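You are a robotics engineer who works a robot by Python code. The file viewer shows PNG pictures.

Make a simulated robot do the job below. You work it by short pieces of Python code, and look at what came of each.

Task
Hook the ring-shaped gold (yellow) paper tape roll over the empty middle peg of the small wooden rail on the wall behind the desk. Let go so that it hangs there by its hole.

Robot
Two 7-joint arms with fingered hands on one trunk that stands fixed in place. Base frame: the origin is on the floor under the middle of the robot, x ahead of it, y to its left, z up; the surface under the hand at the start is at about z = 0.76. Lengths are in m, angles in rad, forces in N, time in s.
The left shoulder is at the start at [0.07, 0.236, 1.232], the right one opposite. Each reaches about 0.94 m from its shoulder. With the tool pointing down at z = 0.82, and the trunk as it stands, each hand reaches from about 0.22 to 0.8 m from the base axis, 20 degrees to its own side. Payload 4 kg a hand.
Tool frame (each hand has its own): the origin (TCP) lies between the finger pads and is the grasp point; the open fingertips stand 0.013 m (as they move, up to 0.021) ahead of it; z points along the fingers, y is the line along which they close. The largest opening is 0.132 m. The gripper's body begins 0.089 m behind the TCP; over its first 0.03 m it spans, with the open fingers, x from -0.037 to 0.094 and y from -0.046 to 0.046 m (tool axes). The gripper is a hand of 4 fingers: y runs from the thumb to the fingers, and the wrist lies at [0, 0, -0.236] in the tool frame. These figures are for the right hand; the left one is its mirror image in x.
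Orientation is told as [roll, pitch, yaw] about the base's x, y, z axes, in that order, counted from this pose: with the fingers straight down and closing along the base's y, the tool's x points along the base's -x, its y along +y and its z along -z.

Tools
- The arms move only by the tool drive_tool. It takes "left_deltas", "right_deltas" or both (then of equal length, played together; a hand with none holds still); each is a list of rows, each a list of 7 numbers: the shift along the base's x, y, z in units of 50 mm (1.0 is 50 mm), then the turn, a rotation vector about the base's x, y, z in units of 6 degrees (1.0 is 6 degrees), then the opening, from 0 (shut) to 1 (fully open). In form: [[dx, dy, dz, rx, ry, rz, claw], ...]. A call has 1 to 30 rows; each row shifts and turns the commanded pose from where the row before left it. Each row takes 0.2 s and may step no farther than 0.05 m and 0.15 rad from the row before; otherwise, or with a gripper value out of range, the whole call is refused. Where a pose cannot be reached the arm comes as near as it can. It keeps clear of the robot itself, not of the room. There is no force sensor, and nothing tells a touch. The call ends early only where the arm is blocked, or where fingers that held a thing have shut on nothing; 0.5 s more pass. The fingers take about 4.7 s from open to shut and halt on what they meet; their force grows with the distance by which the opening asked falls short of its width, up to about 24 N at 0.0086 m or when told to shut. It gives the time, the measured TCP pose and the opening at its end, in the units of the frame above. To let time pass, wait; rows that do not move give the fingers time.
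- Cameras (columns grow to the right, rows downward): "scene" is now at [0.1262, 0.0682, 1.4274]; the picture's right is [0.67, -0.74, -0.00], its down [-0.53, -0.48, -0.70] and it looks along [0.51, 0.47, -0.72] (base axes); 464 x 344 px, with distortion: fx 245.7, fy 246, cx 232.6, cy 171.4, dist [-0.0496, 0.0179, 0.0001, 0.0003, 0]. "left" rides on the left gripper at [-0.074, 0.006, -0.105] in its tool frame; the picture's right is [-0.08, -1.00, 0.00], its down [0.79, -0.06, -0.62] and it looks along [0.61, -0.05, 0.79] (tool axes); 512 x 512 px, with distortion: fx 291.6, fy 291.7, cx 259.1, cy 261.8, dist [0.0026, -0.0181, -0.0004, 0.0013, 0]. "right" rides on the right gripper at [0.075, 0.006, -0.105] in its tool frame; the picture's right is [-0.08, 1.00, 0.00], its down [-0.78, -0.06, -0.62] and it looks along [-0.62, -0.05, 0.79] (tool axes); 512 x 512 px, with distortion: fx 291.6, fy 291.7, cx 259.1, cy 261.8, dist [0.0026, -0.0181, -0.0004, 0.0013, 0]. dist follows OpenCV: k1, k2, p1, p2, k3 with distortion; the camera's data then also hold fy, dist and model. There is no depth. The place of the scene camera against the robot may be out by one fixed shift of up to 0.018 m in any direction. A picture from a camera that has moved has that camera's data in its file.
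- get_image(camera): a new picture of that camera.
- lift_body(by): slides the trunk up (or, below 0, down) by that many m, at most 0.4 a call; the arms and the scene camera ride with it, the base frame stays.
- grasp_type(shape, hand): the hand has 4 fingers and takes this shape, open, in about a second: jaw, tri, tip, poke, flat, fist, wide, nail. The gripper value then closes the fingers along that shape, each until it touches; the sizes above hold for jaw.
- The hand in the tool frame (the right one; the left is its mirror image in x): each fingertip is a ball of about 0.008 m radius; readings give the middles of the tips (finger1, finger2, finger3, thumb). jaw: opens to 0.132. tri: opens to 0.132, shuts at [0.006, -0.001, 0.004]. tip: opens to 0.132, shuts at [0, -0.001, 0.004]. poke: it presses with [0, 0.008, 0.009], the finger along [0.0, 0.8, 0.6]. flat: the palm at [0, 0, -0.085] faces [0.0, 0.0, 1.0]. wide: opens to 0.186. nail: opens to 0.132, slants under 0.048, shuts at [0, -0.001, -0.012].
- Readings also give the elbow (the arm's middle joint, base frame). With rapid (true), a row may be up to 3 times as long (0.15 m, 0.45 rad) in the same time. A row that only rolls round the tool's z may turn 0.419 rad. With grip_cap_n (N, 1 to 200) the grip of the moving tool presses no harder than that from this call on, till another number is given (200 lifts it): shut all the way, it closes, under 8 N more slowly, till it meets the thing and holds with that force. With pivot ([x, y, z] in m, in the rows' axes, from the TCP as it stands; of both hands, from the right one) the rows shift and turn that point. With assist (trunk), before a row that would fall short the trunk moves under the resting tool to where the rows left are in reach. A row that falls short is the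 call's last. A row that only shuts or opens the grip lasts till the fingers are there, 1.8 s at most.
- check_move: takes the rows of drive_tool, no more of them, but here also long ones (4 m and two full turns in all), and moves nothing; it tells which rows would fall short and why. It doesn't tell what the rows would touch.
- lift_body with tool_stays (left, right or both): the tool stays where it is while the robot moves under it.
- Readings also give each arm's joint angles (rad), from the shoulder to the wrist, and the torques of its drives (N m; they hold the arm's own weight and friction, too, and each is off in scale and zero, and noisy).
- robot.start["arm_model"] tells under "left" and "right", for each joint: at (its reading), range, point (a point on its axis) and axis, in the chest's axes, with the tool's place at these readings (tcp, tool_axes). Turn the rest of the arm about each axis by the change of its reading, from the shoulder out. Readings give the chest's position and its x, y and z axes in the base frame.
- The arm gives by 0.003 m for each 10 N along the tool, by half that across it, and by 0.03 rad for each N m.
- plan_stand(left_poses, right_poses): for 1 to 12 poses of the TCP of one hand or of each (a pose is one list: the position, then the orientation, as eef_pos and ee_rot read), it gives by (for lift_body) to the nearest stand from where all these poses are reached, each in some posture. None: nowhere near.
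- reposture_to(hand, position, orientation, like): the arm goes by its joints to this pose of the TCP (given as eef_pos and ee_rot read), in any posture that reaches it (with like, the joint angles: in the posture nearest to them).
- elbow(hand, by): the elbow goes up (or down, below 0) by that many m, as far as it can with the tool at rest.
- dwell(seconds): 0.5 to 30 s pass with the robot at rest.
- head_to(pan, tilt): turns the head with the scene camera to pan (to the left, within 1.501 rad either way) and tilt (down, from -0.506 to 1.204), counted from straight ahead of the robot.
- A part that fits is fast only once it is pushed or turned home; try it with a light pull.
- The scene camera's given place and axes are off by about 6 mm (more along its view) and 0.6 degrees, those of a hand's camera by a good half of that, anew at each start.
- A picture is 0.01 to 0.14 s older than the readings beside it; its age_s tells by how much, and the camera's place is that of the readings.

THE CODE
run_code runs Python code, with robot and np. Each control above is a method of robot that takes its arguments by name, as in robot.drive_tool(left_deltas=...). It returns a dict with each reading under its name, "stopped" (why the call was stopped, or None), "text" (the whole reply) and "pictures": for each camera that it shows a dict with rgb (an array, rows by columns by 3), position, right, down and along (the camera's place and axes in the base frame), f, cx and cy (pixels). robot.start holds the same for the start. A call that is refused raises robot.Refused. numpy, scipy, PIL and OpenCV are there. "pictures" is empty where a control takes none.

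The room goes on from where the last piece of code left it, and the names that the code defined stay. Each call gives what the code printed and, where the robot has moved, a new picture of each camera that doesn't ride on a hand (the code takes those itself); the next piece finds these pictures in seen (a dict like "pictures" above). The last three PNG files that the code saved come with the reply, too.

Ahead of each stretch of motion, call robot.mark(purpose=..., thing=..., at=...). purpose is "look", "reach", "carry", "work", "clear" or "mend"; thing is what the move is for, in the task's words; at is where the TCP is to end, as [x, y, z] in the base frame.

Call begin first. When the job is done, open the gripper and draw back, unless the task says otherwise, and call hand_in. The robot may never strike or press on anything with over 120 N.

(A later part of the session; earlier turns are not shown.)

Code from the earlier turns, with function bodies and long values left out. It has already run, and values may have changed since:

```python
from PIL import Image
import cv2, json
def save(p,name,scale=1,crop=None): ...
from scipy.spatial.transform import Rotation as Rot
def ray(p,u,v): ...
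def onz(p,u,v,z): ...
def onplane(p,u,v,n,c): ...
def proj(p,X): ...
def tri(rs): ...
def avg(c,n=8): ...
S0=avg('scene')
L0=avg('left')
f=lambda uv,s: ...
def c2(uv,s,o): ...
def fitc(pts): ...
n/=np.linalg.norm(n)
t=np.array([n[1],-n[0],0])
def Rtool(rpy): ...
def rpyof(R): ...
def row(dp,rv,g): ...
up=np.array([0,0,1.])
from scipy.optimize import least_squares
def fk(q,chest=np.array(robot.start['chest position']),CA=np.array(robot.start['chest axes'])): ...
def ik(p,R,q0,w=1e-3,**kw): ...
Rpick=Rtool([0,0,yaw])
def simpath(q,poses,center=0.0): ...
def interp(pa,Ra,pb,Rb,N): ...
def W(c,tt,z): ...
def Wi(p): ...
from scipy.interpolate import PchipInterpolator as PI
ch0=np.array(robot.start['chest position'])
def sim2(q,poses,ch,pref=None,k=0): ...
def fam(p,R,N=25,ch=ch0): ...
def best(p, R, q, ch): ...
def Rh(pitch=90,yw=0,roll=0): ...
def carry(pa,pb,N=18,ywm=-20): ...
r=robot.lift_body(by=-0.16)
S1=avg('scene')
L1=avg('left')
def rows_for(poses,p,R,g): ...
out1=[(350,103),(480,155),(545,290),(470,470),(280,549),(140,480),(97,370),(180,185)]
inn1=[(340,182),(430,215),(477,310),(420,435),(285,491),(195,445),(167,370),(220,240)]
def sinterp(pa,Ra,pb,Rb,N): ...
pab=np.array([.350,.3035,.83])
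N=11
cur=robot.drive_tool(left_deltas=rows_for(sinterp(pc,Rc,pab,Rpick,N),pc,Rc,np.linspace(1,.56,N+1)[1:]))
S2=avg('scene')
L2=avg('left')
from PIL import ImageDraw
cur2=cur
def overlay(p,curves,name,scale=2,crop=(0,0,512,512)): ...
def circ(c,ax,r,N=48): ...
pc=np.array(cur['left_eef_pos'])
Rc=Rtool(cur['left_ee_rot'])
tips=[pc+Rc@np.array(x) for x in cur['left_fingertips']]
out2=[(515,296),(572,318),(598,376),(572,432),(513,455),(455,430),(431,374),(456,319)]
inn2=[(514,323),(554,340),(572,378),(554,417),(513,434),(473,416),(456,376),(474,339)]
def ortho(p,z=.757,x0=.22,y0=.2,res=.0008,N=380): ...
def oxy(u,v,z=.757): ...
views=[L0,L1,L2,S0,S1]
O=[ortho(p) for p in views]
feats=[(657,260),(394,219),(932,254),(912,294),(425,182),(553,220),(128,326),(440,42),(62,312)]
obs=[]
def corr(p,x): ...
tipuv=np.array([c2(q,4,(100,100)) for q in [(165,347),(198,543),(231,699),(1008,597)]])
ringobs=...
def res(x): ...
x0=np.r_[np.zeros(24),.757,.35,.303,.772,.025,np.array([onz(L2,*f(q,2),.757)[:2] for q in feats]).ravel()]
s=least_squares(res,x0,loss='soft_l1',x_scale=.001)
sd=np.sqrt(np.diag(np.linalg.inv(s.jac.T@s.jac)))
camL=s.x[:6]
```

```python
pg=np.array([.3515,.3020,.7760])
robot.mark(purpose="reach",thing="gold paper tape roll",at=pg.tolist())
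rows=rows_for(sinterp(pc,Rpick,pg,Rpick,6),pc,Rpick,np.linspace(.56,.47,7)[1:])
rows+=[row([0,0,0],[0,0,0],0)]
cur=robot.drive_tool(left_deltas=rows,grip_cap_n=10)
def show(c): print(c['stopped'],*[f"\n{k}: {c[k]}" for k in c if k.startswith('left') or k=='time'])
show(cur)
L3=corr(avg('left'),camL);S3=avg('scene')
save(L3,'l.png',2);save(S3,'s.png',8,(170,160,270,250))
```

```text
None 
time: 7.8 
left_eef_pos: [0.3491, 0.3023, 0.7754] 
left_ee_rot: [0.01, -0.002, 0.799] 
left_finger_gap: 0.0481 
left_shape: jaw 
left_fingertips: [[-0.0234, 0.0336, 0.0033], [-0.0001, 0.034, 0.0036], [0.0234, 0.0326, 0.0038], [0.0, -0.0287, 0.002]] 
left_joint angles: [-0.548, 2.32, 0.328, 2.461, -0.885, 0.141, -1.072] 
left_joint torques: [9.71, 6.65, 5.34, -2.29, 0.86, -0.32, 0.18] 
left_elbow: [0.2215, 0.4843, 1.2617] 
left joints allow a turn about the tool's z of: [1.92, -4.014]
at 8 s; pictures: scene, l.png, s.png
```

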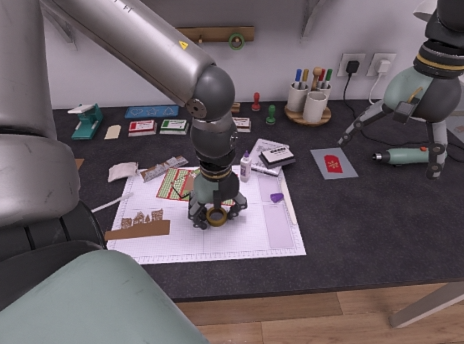

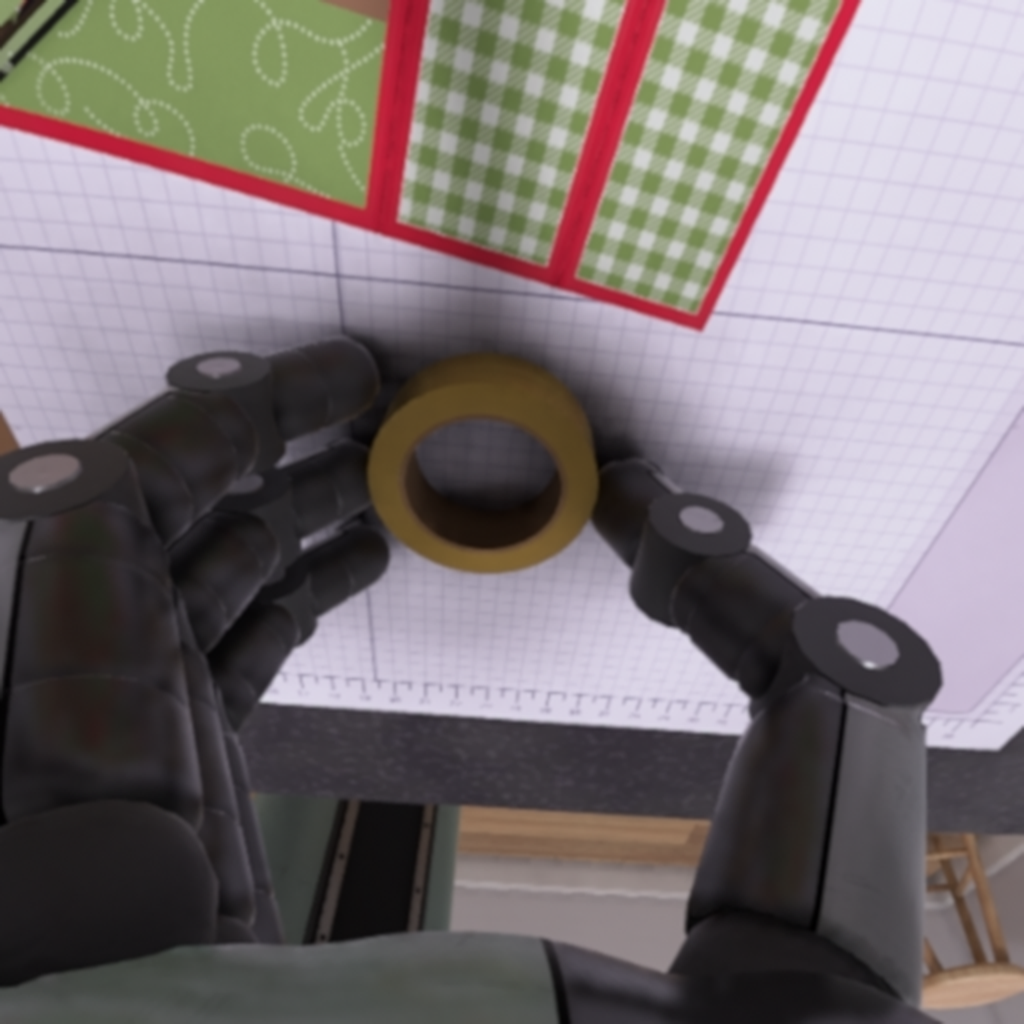

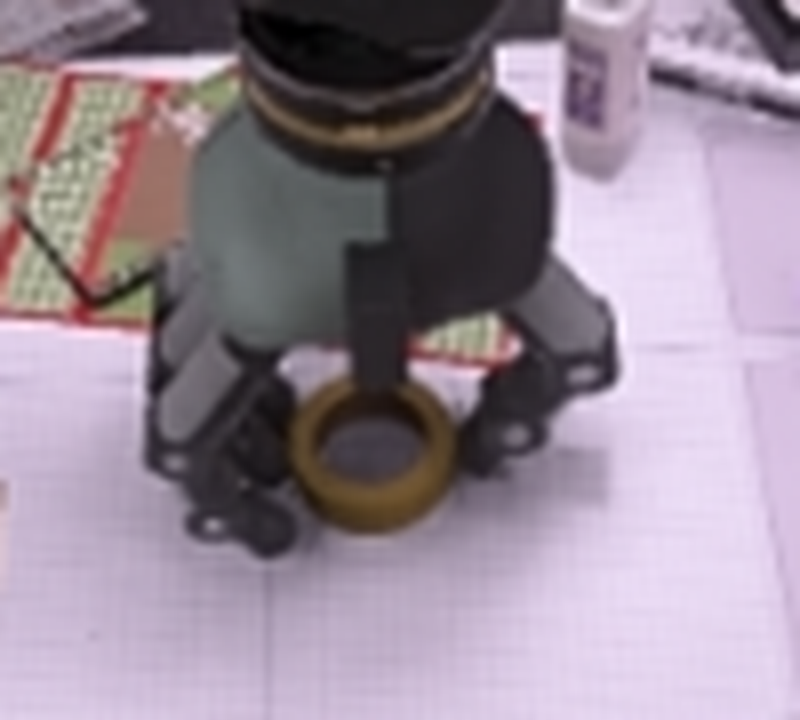

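```python
pl=pg+up*.04
robot.mark(purpose="carry",thing="gold paper tape roll",at=pl.tolist())
cur=robot.drive_tool(left_deltas=rows_for(sinterp(pg,Rpick,pl,Rpick,4),pg,Rpick,0))
show(cur)
L4=corr(avg('left'),camL);S4=avg('scene')
save(L4,'l.png',2);save(S4,'s.png',8,(170,150,270,240))
```

```text
None 
time: 9.1 
left_eef_pos: [0.3493, 0.3014, 0.8158] 
left_ee_rot: [0.005, -0.001, 0.798] 
left_finger_gap: 0.0387 
left_shape: jaw 
left_fingertips: [[-0.0233, 0.0282, 0.0056], [-0.0002, 0.0329, 0.0059], [0.0232, 0.0234, 0.0043], [-0.0001, -0.0263, 0.0026]] 
left_joint angles: [-0.405, 2.309, 0.34, 2.482, -0.934, 0.265, -1.065] 
left_joint torques: [10.32, 8.19, 5.6, -2.65, -0.1, 0.01, 0.13] 
left_elbow: [0.1924, 0.4864, 1.2815] 
left joints allow a turn about the tool's z of: [1.92, -4.014]
at 9 s; pictures: scene, l.png, s.png
```

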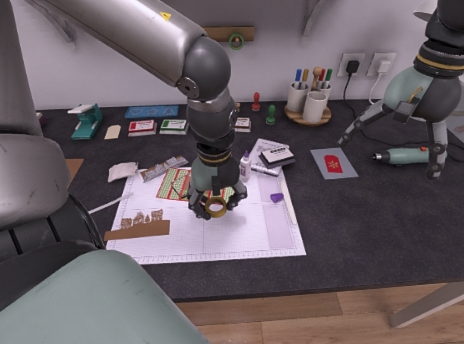

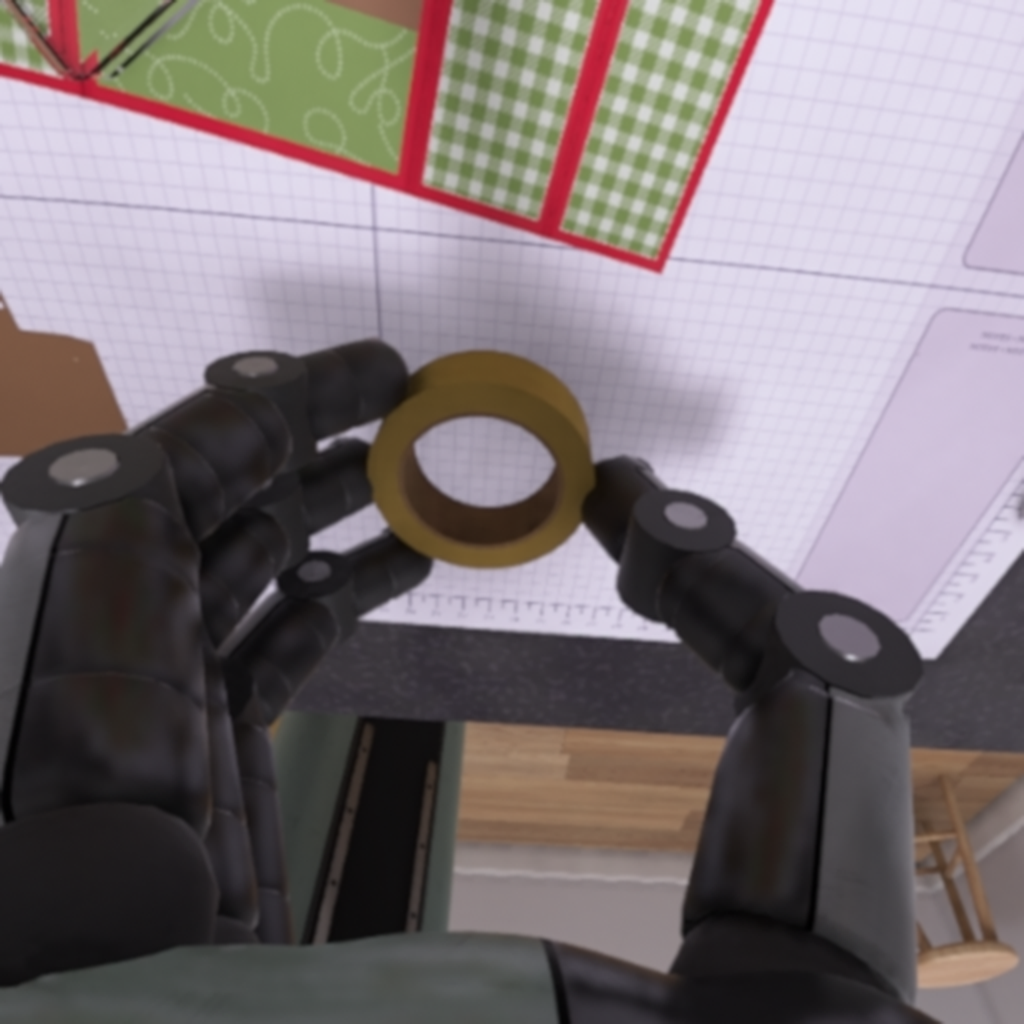

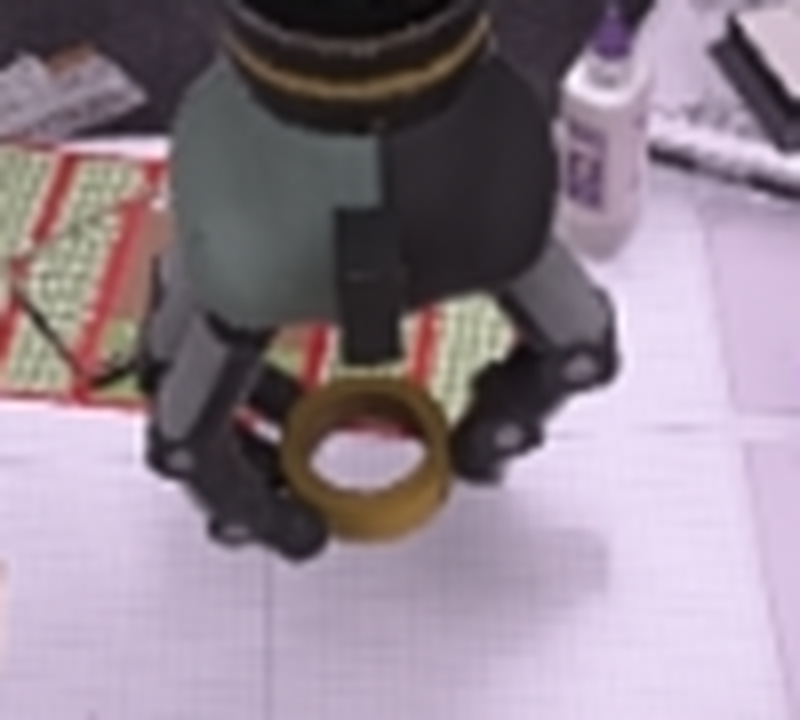

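```python
def totool(p,c):
    P_=np.array(c['left_eef_pos']);R_=Rtool(c['left_ee_rot']);q=dict(p)
    q['position']=R_.T@(p['position']-P_)
    for k in ('right','down','along'): q[k]=R_.T@p[k]
    return q
T4=totool(L4,cur);print(T4['position'])
def fitring(T,outer,inner,farinner,farouter):
    def res(x):
        ax=np.array([x[3],x[4],1.]);ax/=np.linalg.norm(ax);c=x[:3];h=x[5];ri=x[6];o=[]
        for pts,rr,off in ((outer,.0245,0),(inner,ri,0),(farinner,ri,h),(farouter,.0245,h)):
            cc=c+ax*off
            o+=[np.linalg.norm(onplane(T,*f(q,2),ax,cc@ax)-cc)-rr for q in pts]
        return np.array(o)*1000
    s=least_squares(res,[0,0,-.003,0,0,.015,.017],x_scale=.001);return s.x,np.abs(s.fun).max()
RO=[(478,379),(560,408),(593,475),(560,541),(486,568),(402,536),(367,467),(402,404)]
RI=[(478,415),(535,433),(559,478),(535,526),(483,545),(424,524),(400,473),(425,431)]
RFI=[(483,508),(435,489),(533,493)];RFO=[(482,350),(430,363),(545,370)]
xr,e=fitring(T4,RO,RI,RFI,RFO);print(xr,e)
ax=np.array([xr[3],xr[4],1]);ax/=np.linalg.norm(ax)
overlay(T4,[(circ(xr[:3],ax,.0245),'red'),(circ(xr[:3],ax,xr[6]),'red'),(circ(xr[:3]+ax*xr[5],ax,.0245),'cyan'),(circ(xr[:3]+ax*xr[5],ax,xr[6]),'cyan')],'l.png',6,(160,150,330,310))
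def carry2(pa,pb,N=24,ywm=-16):
    a=Wi(pa);b=Wi(pb)
    S=[0,.22,.5,.78,1]
    K=np.array([[a[0],a[1],a[2],0,0],[a[0]+.06,a[1]-.025,a[2]+.065,15,ywm*.4],[a[0]+.195,b[1],b[2]-.07,44,ywm],[b[0]-.06,b[1],b[2]-.022,73,ywm*.65],[b[0],b[1],b[2],90,0]])
    F=PI(S,K);u=np.linspace(0,1,N+1)[1:];u=.4*u+.6*u*u*(3-2*u)
    return [(W(*F(s)[:3]),Rh(F(s)[3],F(s)[4])) for s in u]
ppre=W(.83,.003,1.008)
cp=carry2(pl,ppre)
rows=rows_for(cp,pl,Rpick,0)
print(np.linalg.norm(np.array(rows)[:,:3],axis=1).max()*.05,np.linalg.norm(np.array(rows)[:,3:6],axis=1).max()*.1047)
print(robot.check_move(left_deltas=rows+[row(n*.13,[0,0,0],0)])['text'])
```

```text
[-0.0726  0.0002 -0.1027]
[-0.0002  0.0039  0.0035 -0.0011  0.0039  0.0146  0.0172] 0.45069657551373776
0.029774035472784816 0.10749781687022288
every row is in reach
left fingertips at the last pose, as now bent (base frame): [[0.655, 0.707, 1.029], [0.652, 0.712, 1.006], [0.658, 0.703, 0.983], [0.692, 0.668, 1.006]]
at 9 s; pictures: scene, l.png
```

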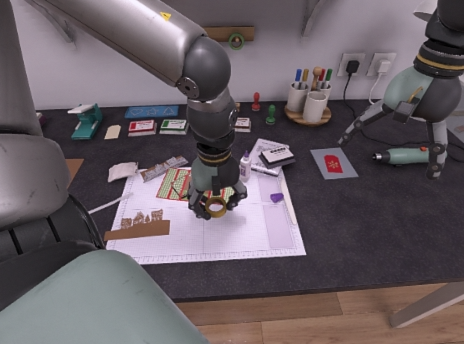

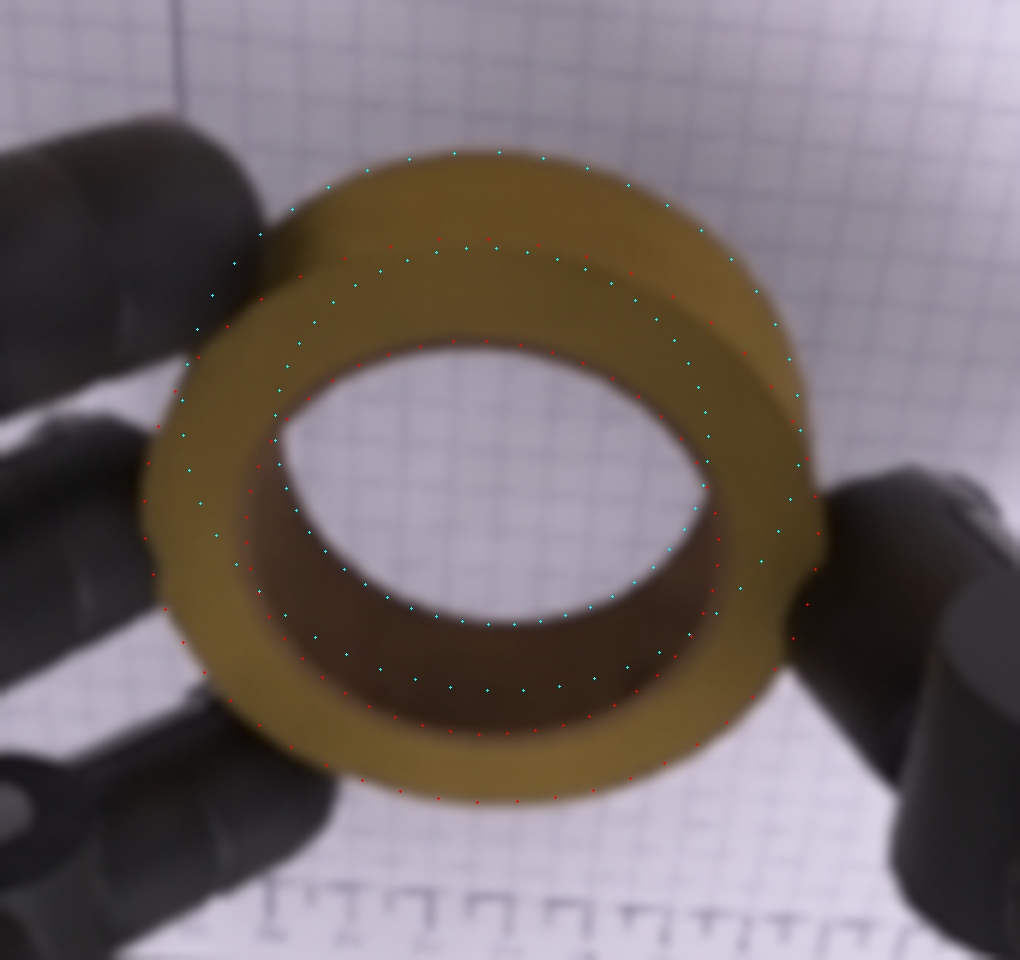

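```python
import time
time.sleep(2)
rr_=robot.get_image(camera='left');print([(k,v) for k,v in rr_.items() if k not in('pictures',)][:8])
L5=corr(avg('left'),camL)
def yel(p):
    a=np.asarray(p['rgb'],float)[165:300,170:310];m=np.clip(((a[...,0]-a[...,2])/(a[...,0]+a[...,2]+20)-.1)/.15,0,1);return m
for p in (L3,L4,L5):
    m=yel(p);yy,xx=np.mgrid[:m.shape[0],:m.shape[1]];print(m.sum(),(m*xx).sum()/m.sum(),(m*yy).sum()/m.sum())
ims=[np.clip(np.asarray(p['rgb'],float)[155:305,150:350]/255,0,1)**.6*255 for p in (L3,L4,L5)]
Image.fromarray(np.vstack(ims).astype(np.uint8)).resize((700,1575),Image.LANCZOS).save('l.png')
L2c=corr(L2,camL)
print(tri([ray(L2c,*f((657,263),2)),ray(L3,*f((703,332),2)),ray(L4,*f((663,274),2))]),tri([ray(L2c,*f((394,219),2)),ray(L3,*f((339,275),2)),ray(L4,*f((376,229),2))]))
```

```text
[('stopped', None), ('text', 'taken'), ('taken', '')]
7657.3360375479715 72.43804738394903 66.85571828236309
7158.3726245265225 71.5077814098337 65.84262892864457
7165.528036460121 71.51778063199424 65.84934727108715
(array([0.4013, 0.3018, 0.7695]), [0.00011477283642094754, 0.000862659100278223, 0.0007928968055243281]) (array([0.35  , 0.3534, 0.7524]), [0.0008644732067125597, 0.0005616046141234388, 0.0005728759487771789])
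at 9 s; pictures: l.png
```

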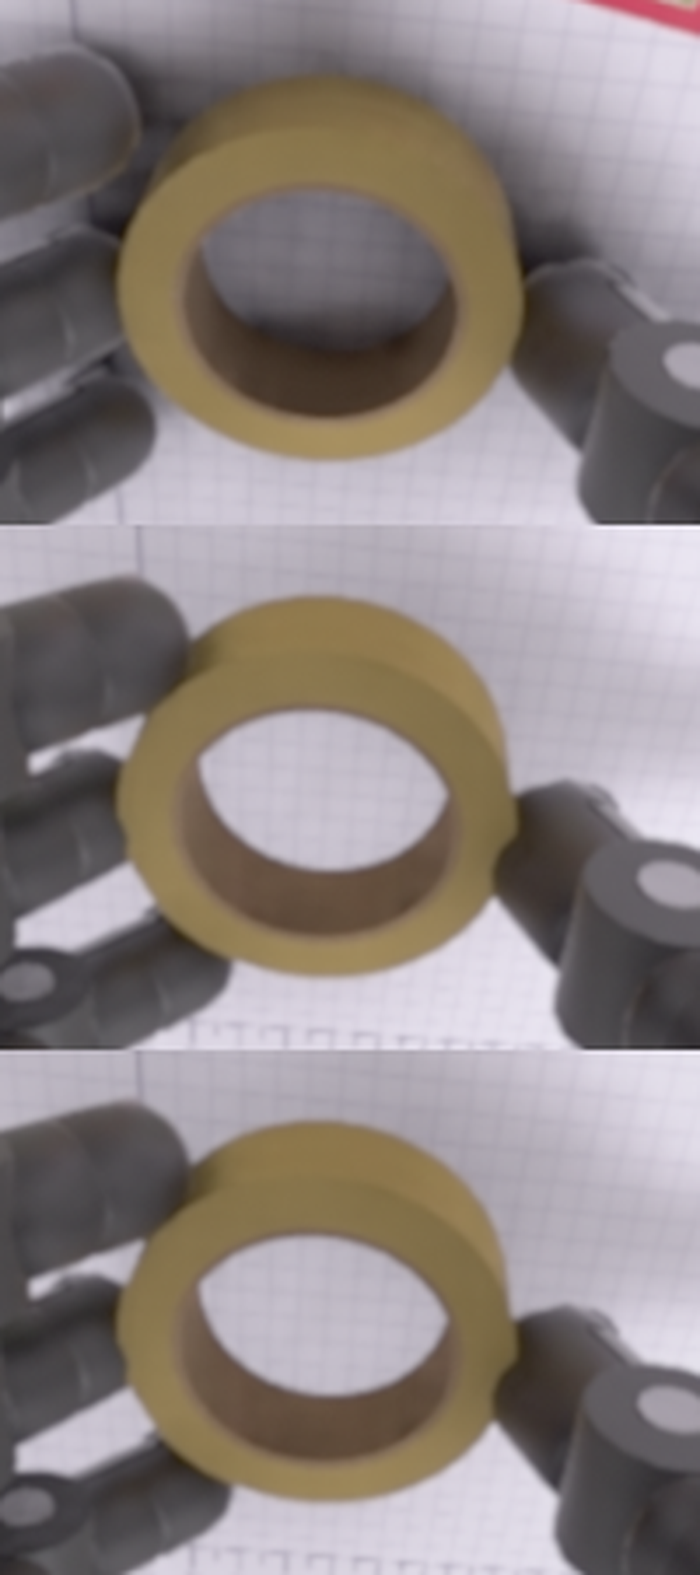

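```python
robot.mark(purpose="carry",thing="gold paper tape roll",at=ppre.tolist())
cur=robot.drive_tool(left_deltas=rows)
show(cur);cur6=cur
L6=corr(avg('left'),camL);S6=avg('scene')
save(L6,'l.png',2);save(S6,'s.png',3)
print(Wi(np.array(cur['left_eef_pos'])),Rtool(cur['left_ee_rot']))
```

```text
stopped in row 18 (left hand): the held thing left the tool; the commanded pose is now the measured one 
time: 13.0 
left_eef_pos: [0.5406, 0.5481, 0.9824] 
left_ee_rot: [-0.002, -1.271, 0.619] 
left_finger_gap: 0.0253 
left_shape: jaw 
left_fingertips: [[-0.0231, 0.0221, 0.0048], [0.0004, 0.0219, 0.0048], [0.023, 0.0215, 0.0051], [0.0004, -0.018, 0.0024]] 
left_joint angles: [0.274, 1.836, -0.26, 2.314, -0.925, -1.009, -2.07] 
left_joint torques: [8.26, 14.85, 8.56, -1.89, 0.76, -0.93, 0.05] 
left_elbow: [0.0754, 0.5718, 1.1611] 
left joints allow a turn about the tool's z of: [1.222, -5.061]
[0.7698 0.0045 0.9824] [[-0.2405 -0.5787  0.7793]
 [-0.1714  0.8156  0.5527]
 [-0.9554 -0.0006 -0.2953]]
at 13 s; pictures: scene, l.png, s.png
```

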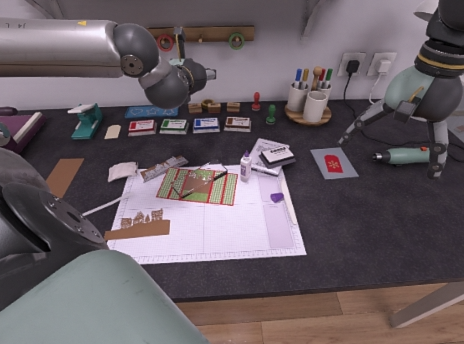

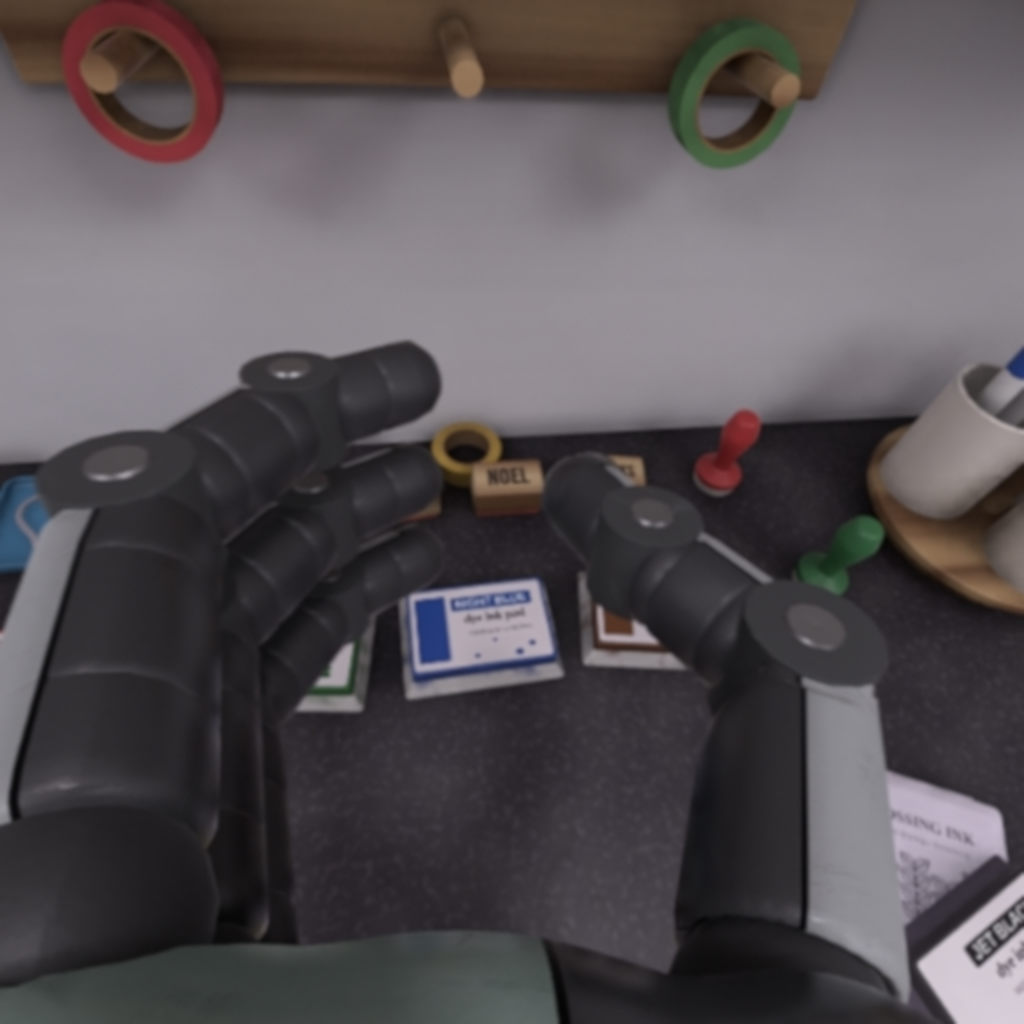

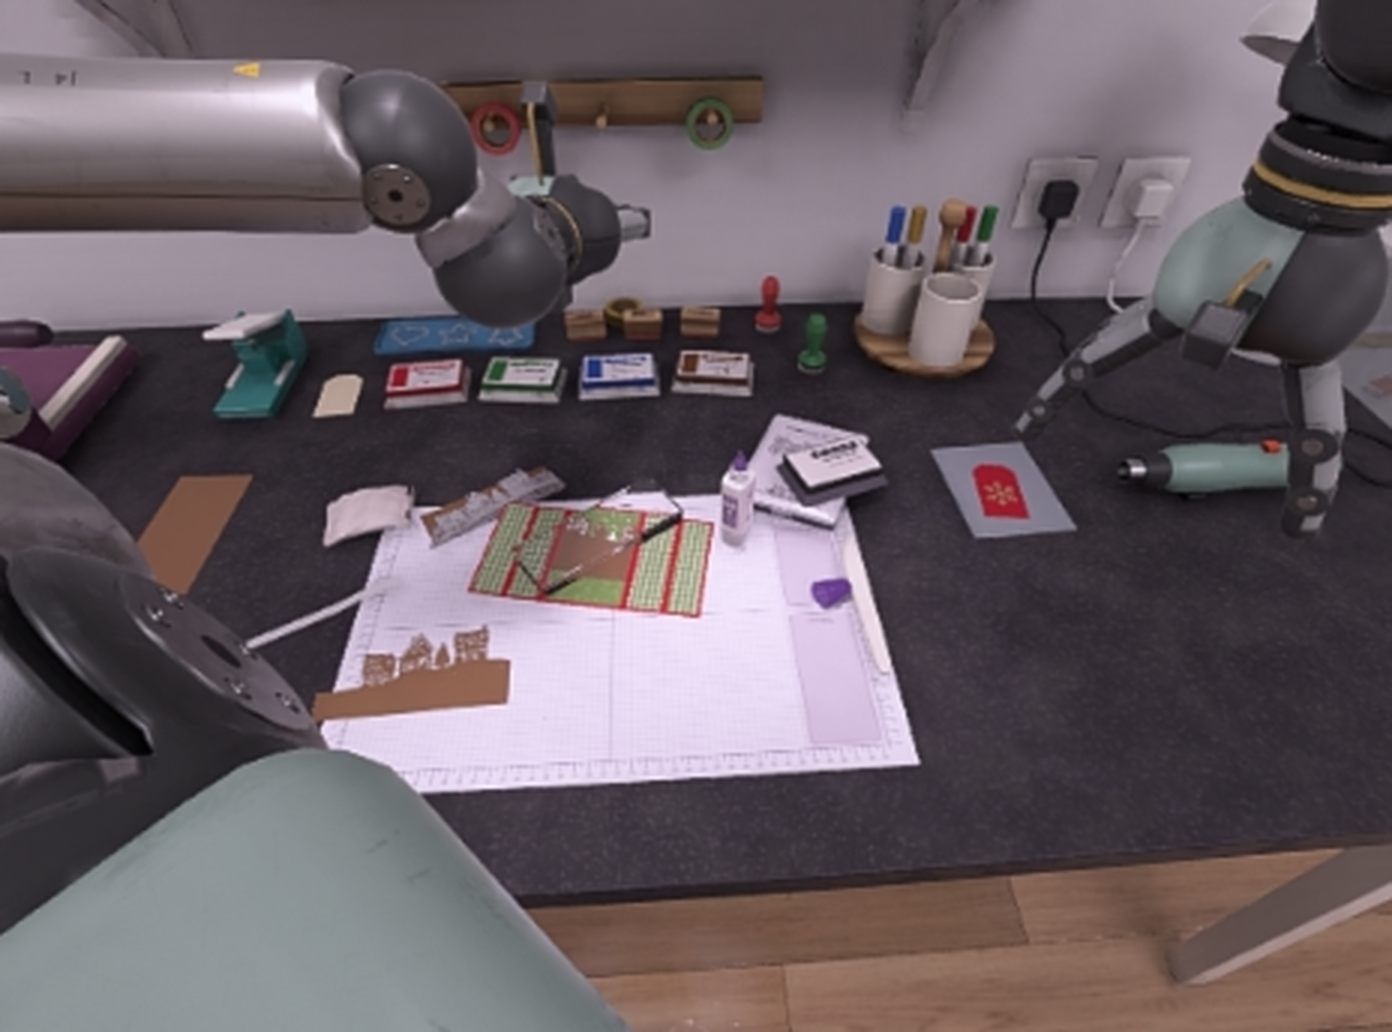

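```python
def bright(p,g=.65):
    q=dict(p);q['rgb']=np.clip(np.asarray(p['rgb'],float)/255,0,1)**g*255;return q
L6=corr(avg('left',16),camL);S6=avg('scene',16)
save(bright(L6),'l.png',9,(190,195,335,275))
ims=[np.asarray(bright(p)['rgb'])[90:138,170:265] for p in (S1,S6)]
Image.fromarray(np.vstack(ims).astype(np.uint8)).resize((95*12,96*12),Image.LANCZOS).save('s.png')
save(bright(L6),'a.png',3,(0,0,450,110))
for nm,q,z in [('ring',(466,446),.775),('wallbase',(600,433),.76),('wallbase',(900,419),.76),('wallbase',(10,466),.76),('noel front bottom L',(477,517),.76),('noel front bottom R',(540,513),.76)]:
    print(nm,Wi(onz(L6,*f(q,2),z)))
print('ring scene',Wi(onz(S6,*f((622,305),3),.775)))
X,e=tri([ray(L6,*f((467,79),2)),ray(S6,*f((601.5,121),3)),ray(S0,*f((613.5,274),3))]);print('pegtip',Wi(X),e)
```

```text
ring [0.9723 0.0166 0.775 ]
wallbase [0.9899 0.1222 0.76  ]
wallbase [0.9832 0.3793 0.76  ]
wallbase [ 0.9965 -0.2942  0.76  ]
noel front bottom L [0.9207 0.0187 0.76  ]
noel front bottom R [0.9195 0.0624 0.76  ]
ring scene [ 0.9926 -0.0038  0.775 ]
pegtip [0.8755 0.0001 1.0334] [0.010501711568268174, 0.0031040751554866543, 0.0078246586347763]
at 14 s; pictures: l.png, s.png, a.png
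```

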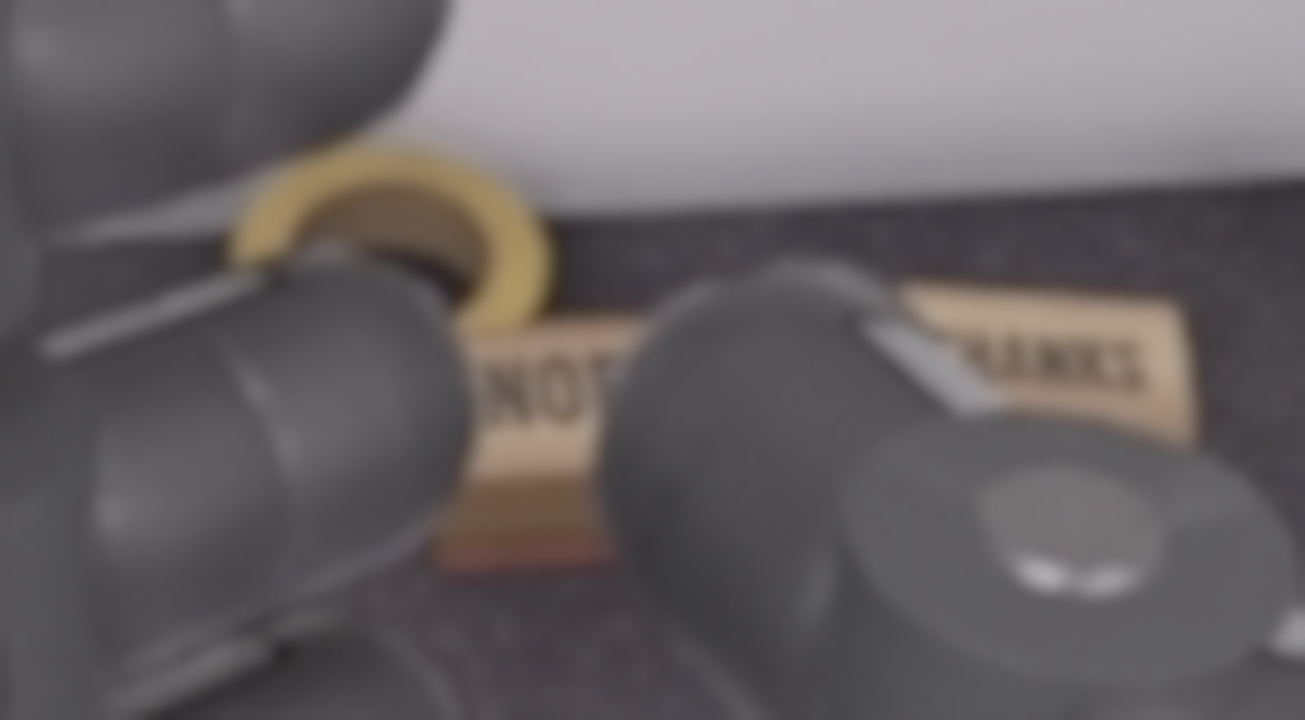

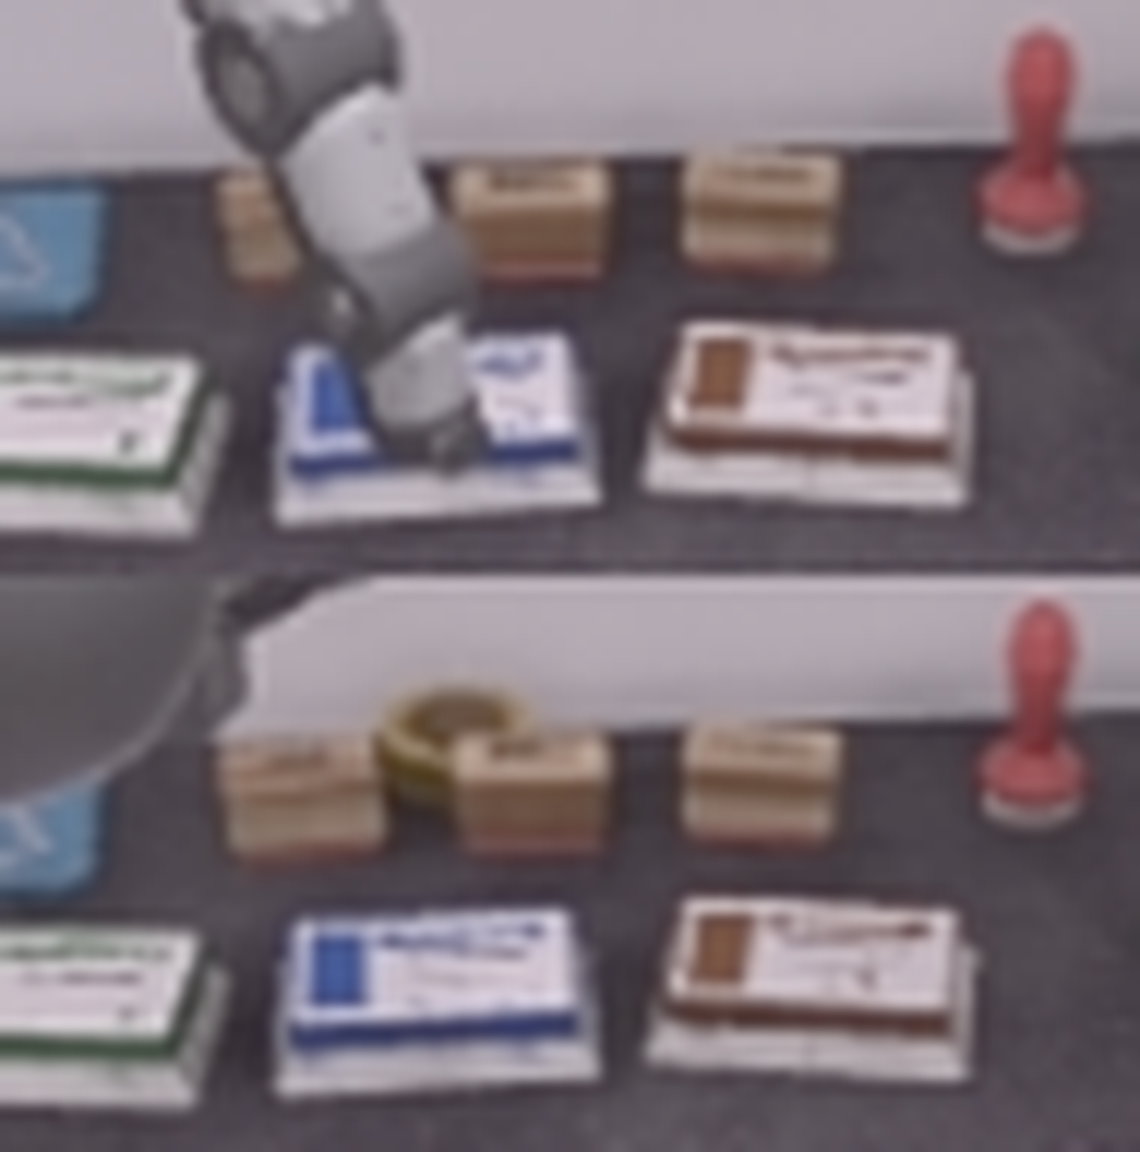

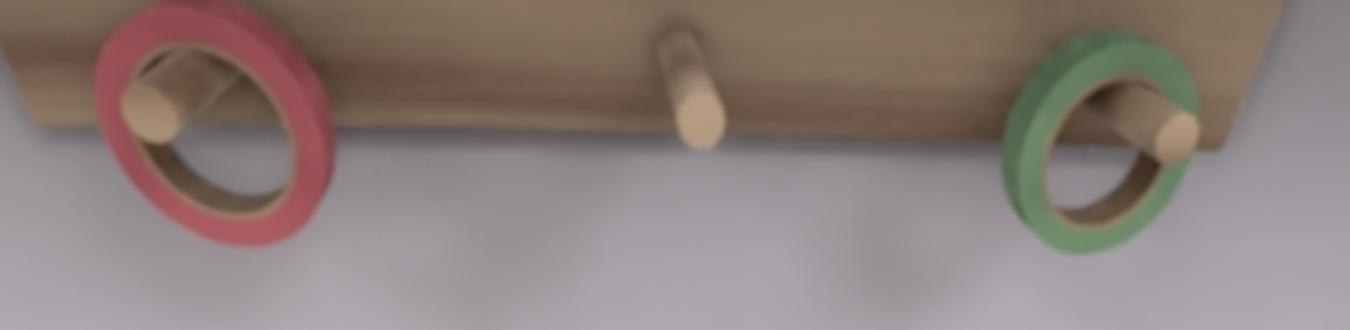

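```python
def uncorr(p,x):
    B=np.array([p['right'],p['down'],p['along']]).T
    A=B@Rot.from_rotvec(x[3:6]).as_matrix().T
    q=dict(p);q['position']=np.array(p['position'])-A@x[:3];q['right'],q['down'],q['along']=A.T;return q
camL_old=camL.copy()
RAW={'L0':L0,'L1':L1,'L2':L2,'L3':uncorr(L3,camL),'L4':uncorr(L4,camL),'L6':uncorr(L6,camL),'S0':S0,'S1':S1,'S6':S6}
def orthoc(p,z,c0=.33,t0=-.12,res=.0006,N=(380,560)):
    cs,ts=np.meshgrid(c0+np.arange(N[0])[::-1]*res,t0+np.arange(N[1])*res,indexing='ij')
    X=cs[...,None]*n+ts[...,None]*t+z*up
    uv=proj(p,X.reshape(-1,3)).reshape(*N,2).astype(np.float32)
    return cv2.remap(np.asarray(p['rgb'],np.float32),uv[...,0],uv[...,1],cv2.INTER_CUBIC)
OO=[orthoc(corr(RAW[k],camL),.757) for k in ['L0','L1','L2','L3','L4']]+[orthoc(S1,.77)]
Image.fromarray(np.clip(np.vstack([np.hstack(OO[i:i+2]) for i in (0,2,4)]),0,255).astype(np.uint8)).save('a.png')
save(bright(L1,.5),'l.png',3,(0,140,512,340))
save(bright(L2,.5),'s.png',3,(0,140,512,340))
# contact wrench at the grasp
q3=np.array([-0.548,2.32,0.328,2.461,-0.885,0.141,-1.072]);ch=ch0-up*.16
J=np.array([(fk(q3+np.eye(7)[i]*1e-4,chest=ch)[0]-fk(q3,chest=ch)[0])/1e-4 for i in range(7)])
t2=np.array([10.33,8.41,5.67,-2.95,-0.15,0.09,0.13]);t4=np.array([10.32,8.19,5.6,-2.65,-0.1,0.01,0.13]);t3=np.array([9.71,6.65,5.34,-2.29,0.86,-0.32,0.18])
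print(J);F=np.linalg.lstsq(J,-(t3-t4),rcond=None);print(Wi(F[0]),F[1])
```

```text
[[ 0.295   0.0001  0.2781]
 [ 0.0337  0.1069  0.0553]
 [ 0.2537 -0.2662  0.1807]
 [-0.4532 -0.1376 -0.0652]
 [ 0.0922 -0.2986 -0.0033]
 [-0.2259 -0.0698  0.0005]
 [ 0.     -0.     -0.    ]]
[ 1.2439 -2.8285  5.1551] [1.4542]
at 14 s; pictures: a.png, l.png, s.png
```

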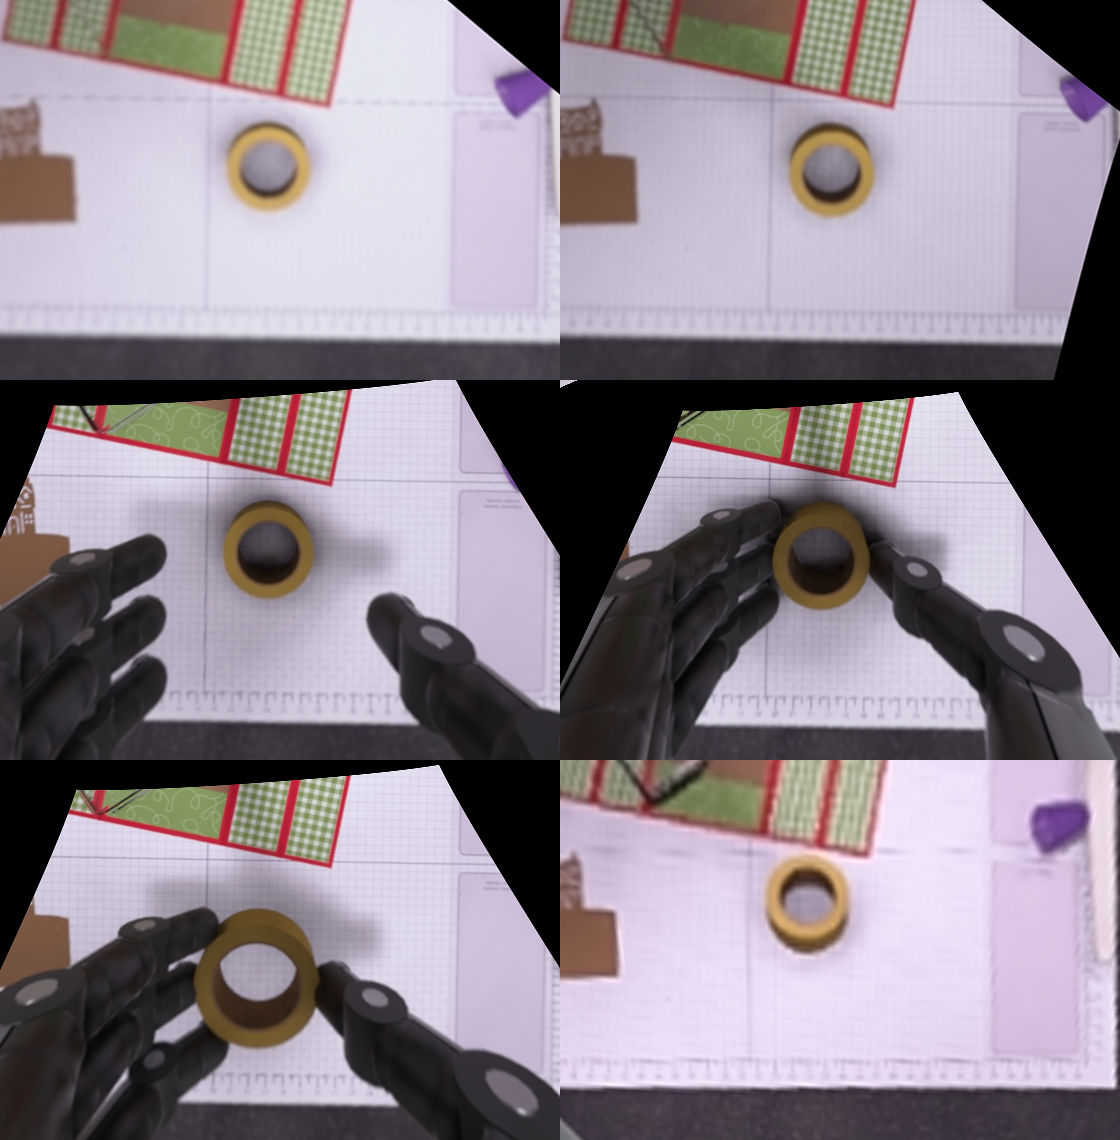

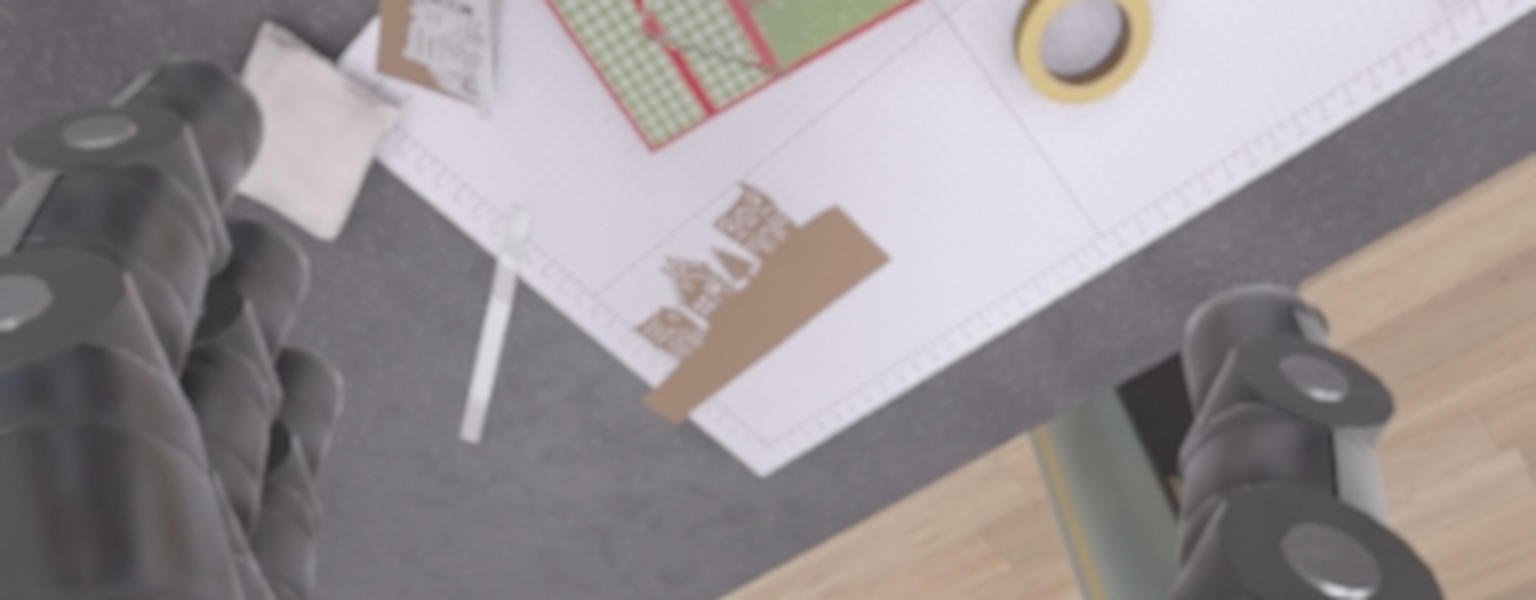

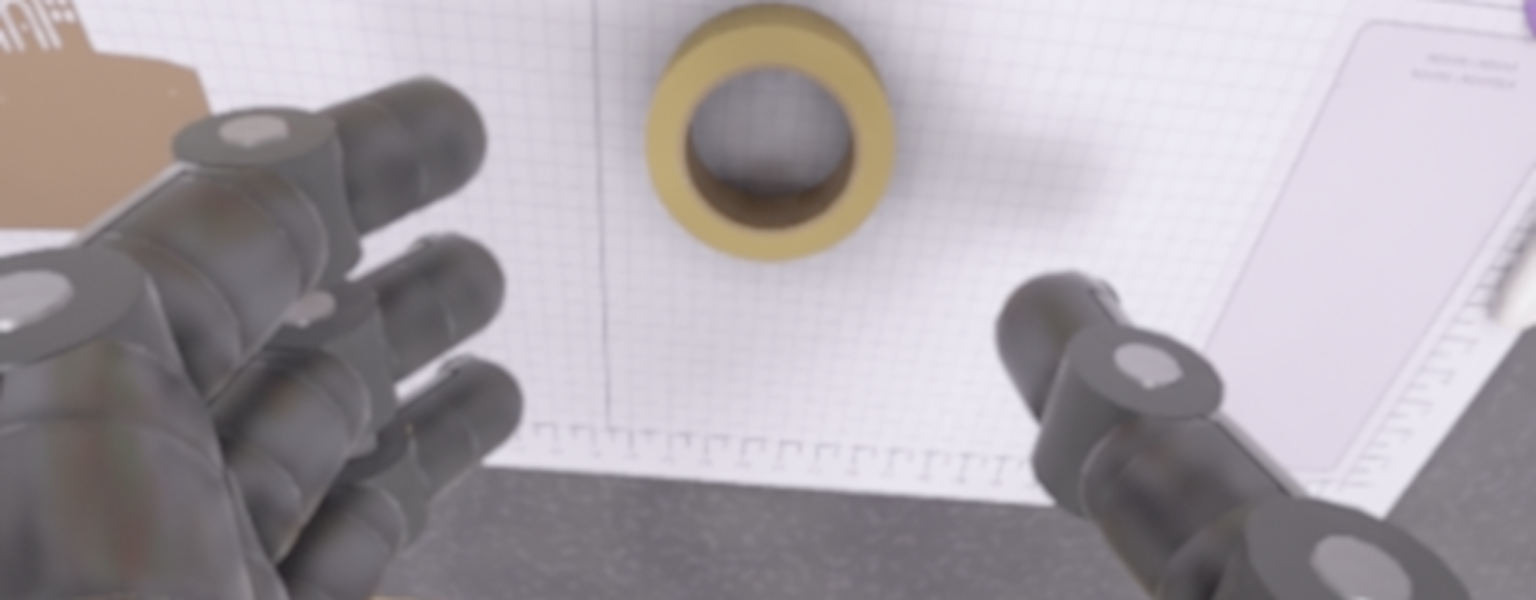

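```python
keys=['L0','L1','L2','L3','L4']
G=[o[...,1] for o in OO[:5]]
def o2X(u,v,z=.757): return W(.33+(379-v)*.0006,-.12+u*.0006,z)
# features in L2 ortho: (u,v,h,views,group)
FE=[(330,104,12,[0,1,3,4],1),(222,84,12,[0,1,3,4],1),(283,93,12,[0,1,3,4],1),(208,98,9,[0,1,3,4],0),(461,92,10,[0,1,4],0),(461,112,10,[0,1,4],0),(496,122,14,[0,1],0),(66,157,8,[0,1,4],2),(204,312,14,[0,1],0),(120,247-0,0,[],0),(152,68,12,[0,1,3,4],1)]
OB=[]
for j,(u,v,h,vs,g) in enumerate(FE):
    if not vs or j==10: continue
    OB.append(('L2',j,proj(corr(L2,camL),o2X(u,v))[0]))
    for i in vs:
        Gb=cv2.GaussianBlur(G[2],(0,0),[1.8,1.1,0,.1,.1][i])
        T=Gb[v-h:v+h+1,u-h:u+h+1];s=9
        M=cv2.matchTemplate(G[i][v-h-s:v+h+s+1,u-h-s:u+h+s+1],T,cv2.TM_CCOEFF_NORMED)
        y,x=np.unravel_index(M.argmax(),M.shape)
        if M.max()>.7 and 0<x<2*s and 0<y<2*s:
            dx=.5*(M[y,x-1]-M[y,x+1])/(M[y,x-1]-2*M[y,x]+M[y,x+1]);dy=.5*(M[y-1,x]-M[y+1,x])/(M[y-1,x]-2*M[y,x]+M[y+1,x])
            OB.append((keys[i],j,proj(corr(RAW[keys[i]],camL),o2X(u+x-s+dx,v+y-s+dy))[0]));print(j,i,round(M.max(),2),round(x-s+dx,1),round(y-s+dy,1))
# grid period
for i,(r0,r1,c0_,c1) in [(2,(108,125,60,440)),(3,(108,120,110,460)),(4,(110,140,90,440)),(2,(312,322,185,350))]:
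    pr=G[i][r0:r1,c0_:c1].mean(0);pr=pr-cv2.GaussianBlur(pr[None],(0,0),6)[0]
    per=np.linspace(6,20,2801);a=np.abs(np.exp(2j*np.pi*np.outer(1/per,np.arange(len(pr))))@(pr*np.hanning(len(pr))));print(i,per[a.argmax()]*.6)
for k,c in (('L0',robot.start),('L1',r),('L2',cur2),('L6',cur6)):
    T=totool(RAW[k],c);print(k,T['position'],T['along'],T['right'])
```

```text
0 0 0.99 -2.0 1.3
0 1 0.99 1.7 2.3
0 3 0.98 3.6 1.3
0 4 0.98 -0.5 1.7
1 0 0.98 0.9 1.8
1 1 0.97 3.6 2.3
1 3 0.99 2.0 1.0
1 4 0.99 -0.0 1.7
2 0 0.98 -0.3 1.8
2 1 0.98 2.8 2.3
2 3 0.98 2.8 1.3
2 4 0.99 -0.2 1.8
3 3 0.88 1.8 1.1
3 4 0.92 -0.3 1.6
4 0 0.96 -4.9 1.5
4 1 0.98 -0.4 2.8
4 4 0.97 -0.5 2.0
5 0 0.96 -5.1 1.7
5 1 0.98 -0.4 2.7
5 4 0.97 -0.5 2.2
6 0 0.94 -6.1 1.5
6 1 0.96 -0.8 2.7
7 0 0.99 4.3 0.4
7 1 0.99 6.0 0.9
7 4 1.0 -0.7 1.2
8 0 0.76 1.1 -3.2
8 1 0.76 3.7 -1.8
2 5.2139999999999995
3 5.298
4 5.22
2 5.202
L0 [-0.073   0.0059 -0.1053] [ 0.6151 -0.0475  0.7869] [-0.0777 -0.997   0.0007]
L1 [-0.0746  0.0046 -0.1055] [ 0.6138 -0.0477  0.788 ] [-0.0771 -0.997  -0.0004]
L2 [-0.0727  0.006  -0.1042] [ 0.615  -0.0477  0.7871] [-0.0779 -0.997   0.0004]
L6 [-0.0745  0.0067 -0.1077] [ 0.6146 -0.0488  0.7873] [-0.0768 -0.9971 -0.0017]
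at 14 s; pictures: none, as the robot has not moved
```

```python
robot.mark(purpose="mend",thing="gold paper tape roll",at=list(cur['left_eef_pos']))
cur=robot.grasp_type(shape="tip",hand="left");show(cur);cur7=cur
RAW['L7']=avg('left',16);RAW['S7']=avg('scene',16)
L7=corr(RAW['L7'],camL)
save(bright(L7,.8),'l.png',2);save(bright(L7),'a.png',9,(175,195,335,275))
save(bright(S1),'s.png',14,(130,0,220,75))
```

```text
None 
time: 14.7 
left_eef_pos: [0.5398, 0.5481, 0.9838] 
left_ee_rot: [-0.002, -1.272, 0.616] 
left_finger_gap: 0.1311 
left_shape: tip 
left_fingertips: [[-0.0224, 0.0985, -0.0088], [-0.0005, 0.0694, 0.0063], [0.0229, 0.0939, -0.0044], [0.0003, -0.0679, 0.0053]] 
left_joint angles: [0.278, 1.845, -0.271, 2.316, -0.913, -1.005, -2.075] 
left_joint torques: [7.72, 13.8, 8.84, -2.22, 0.65, -0.88, 0.02] 
left_elbow: [0.0779, 0.5718, 1.1624]
at 15 s; pictures: scene, l.png, a.png, s.png
```

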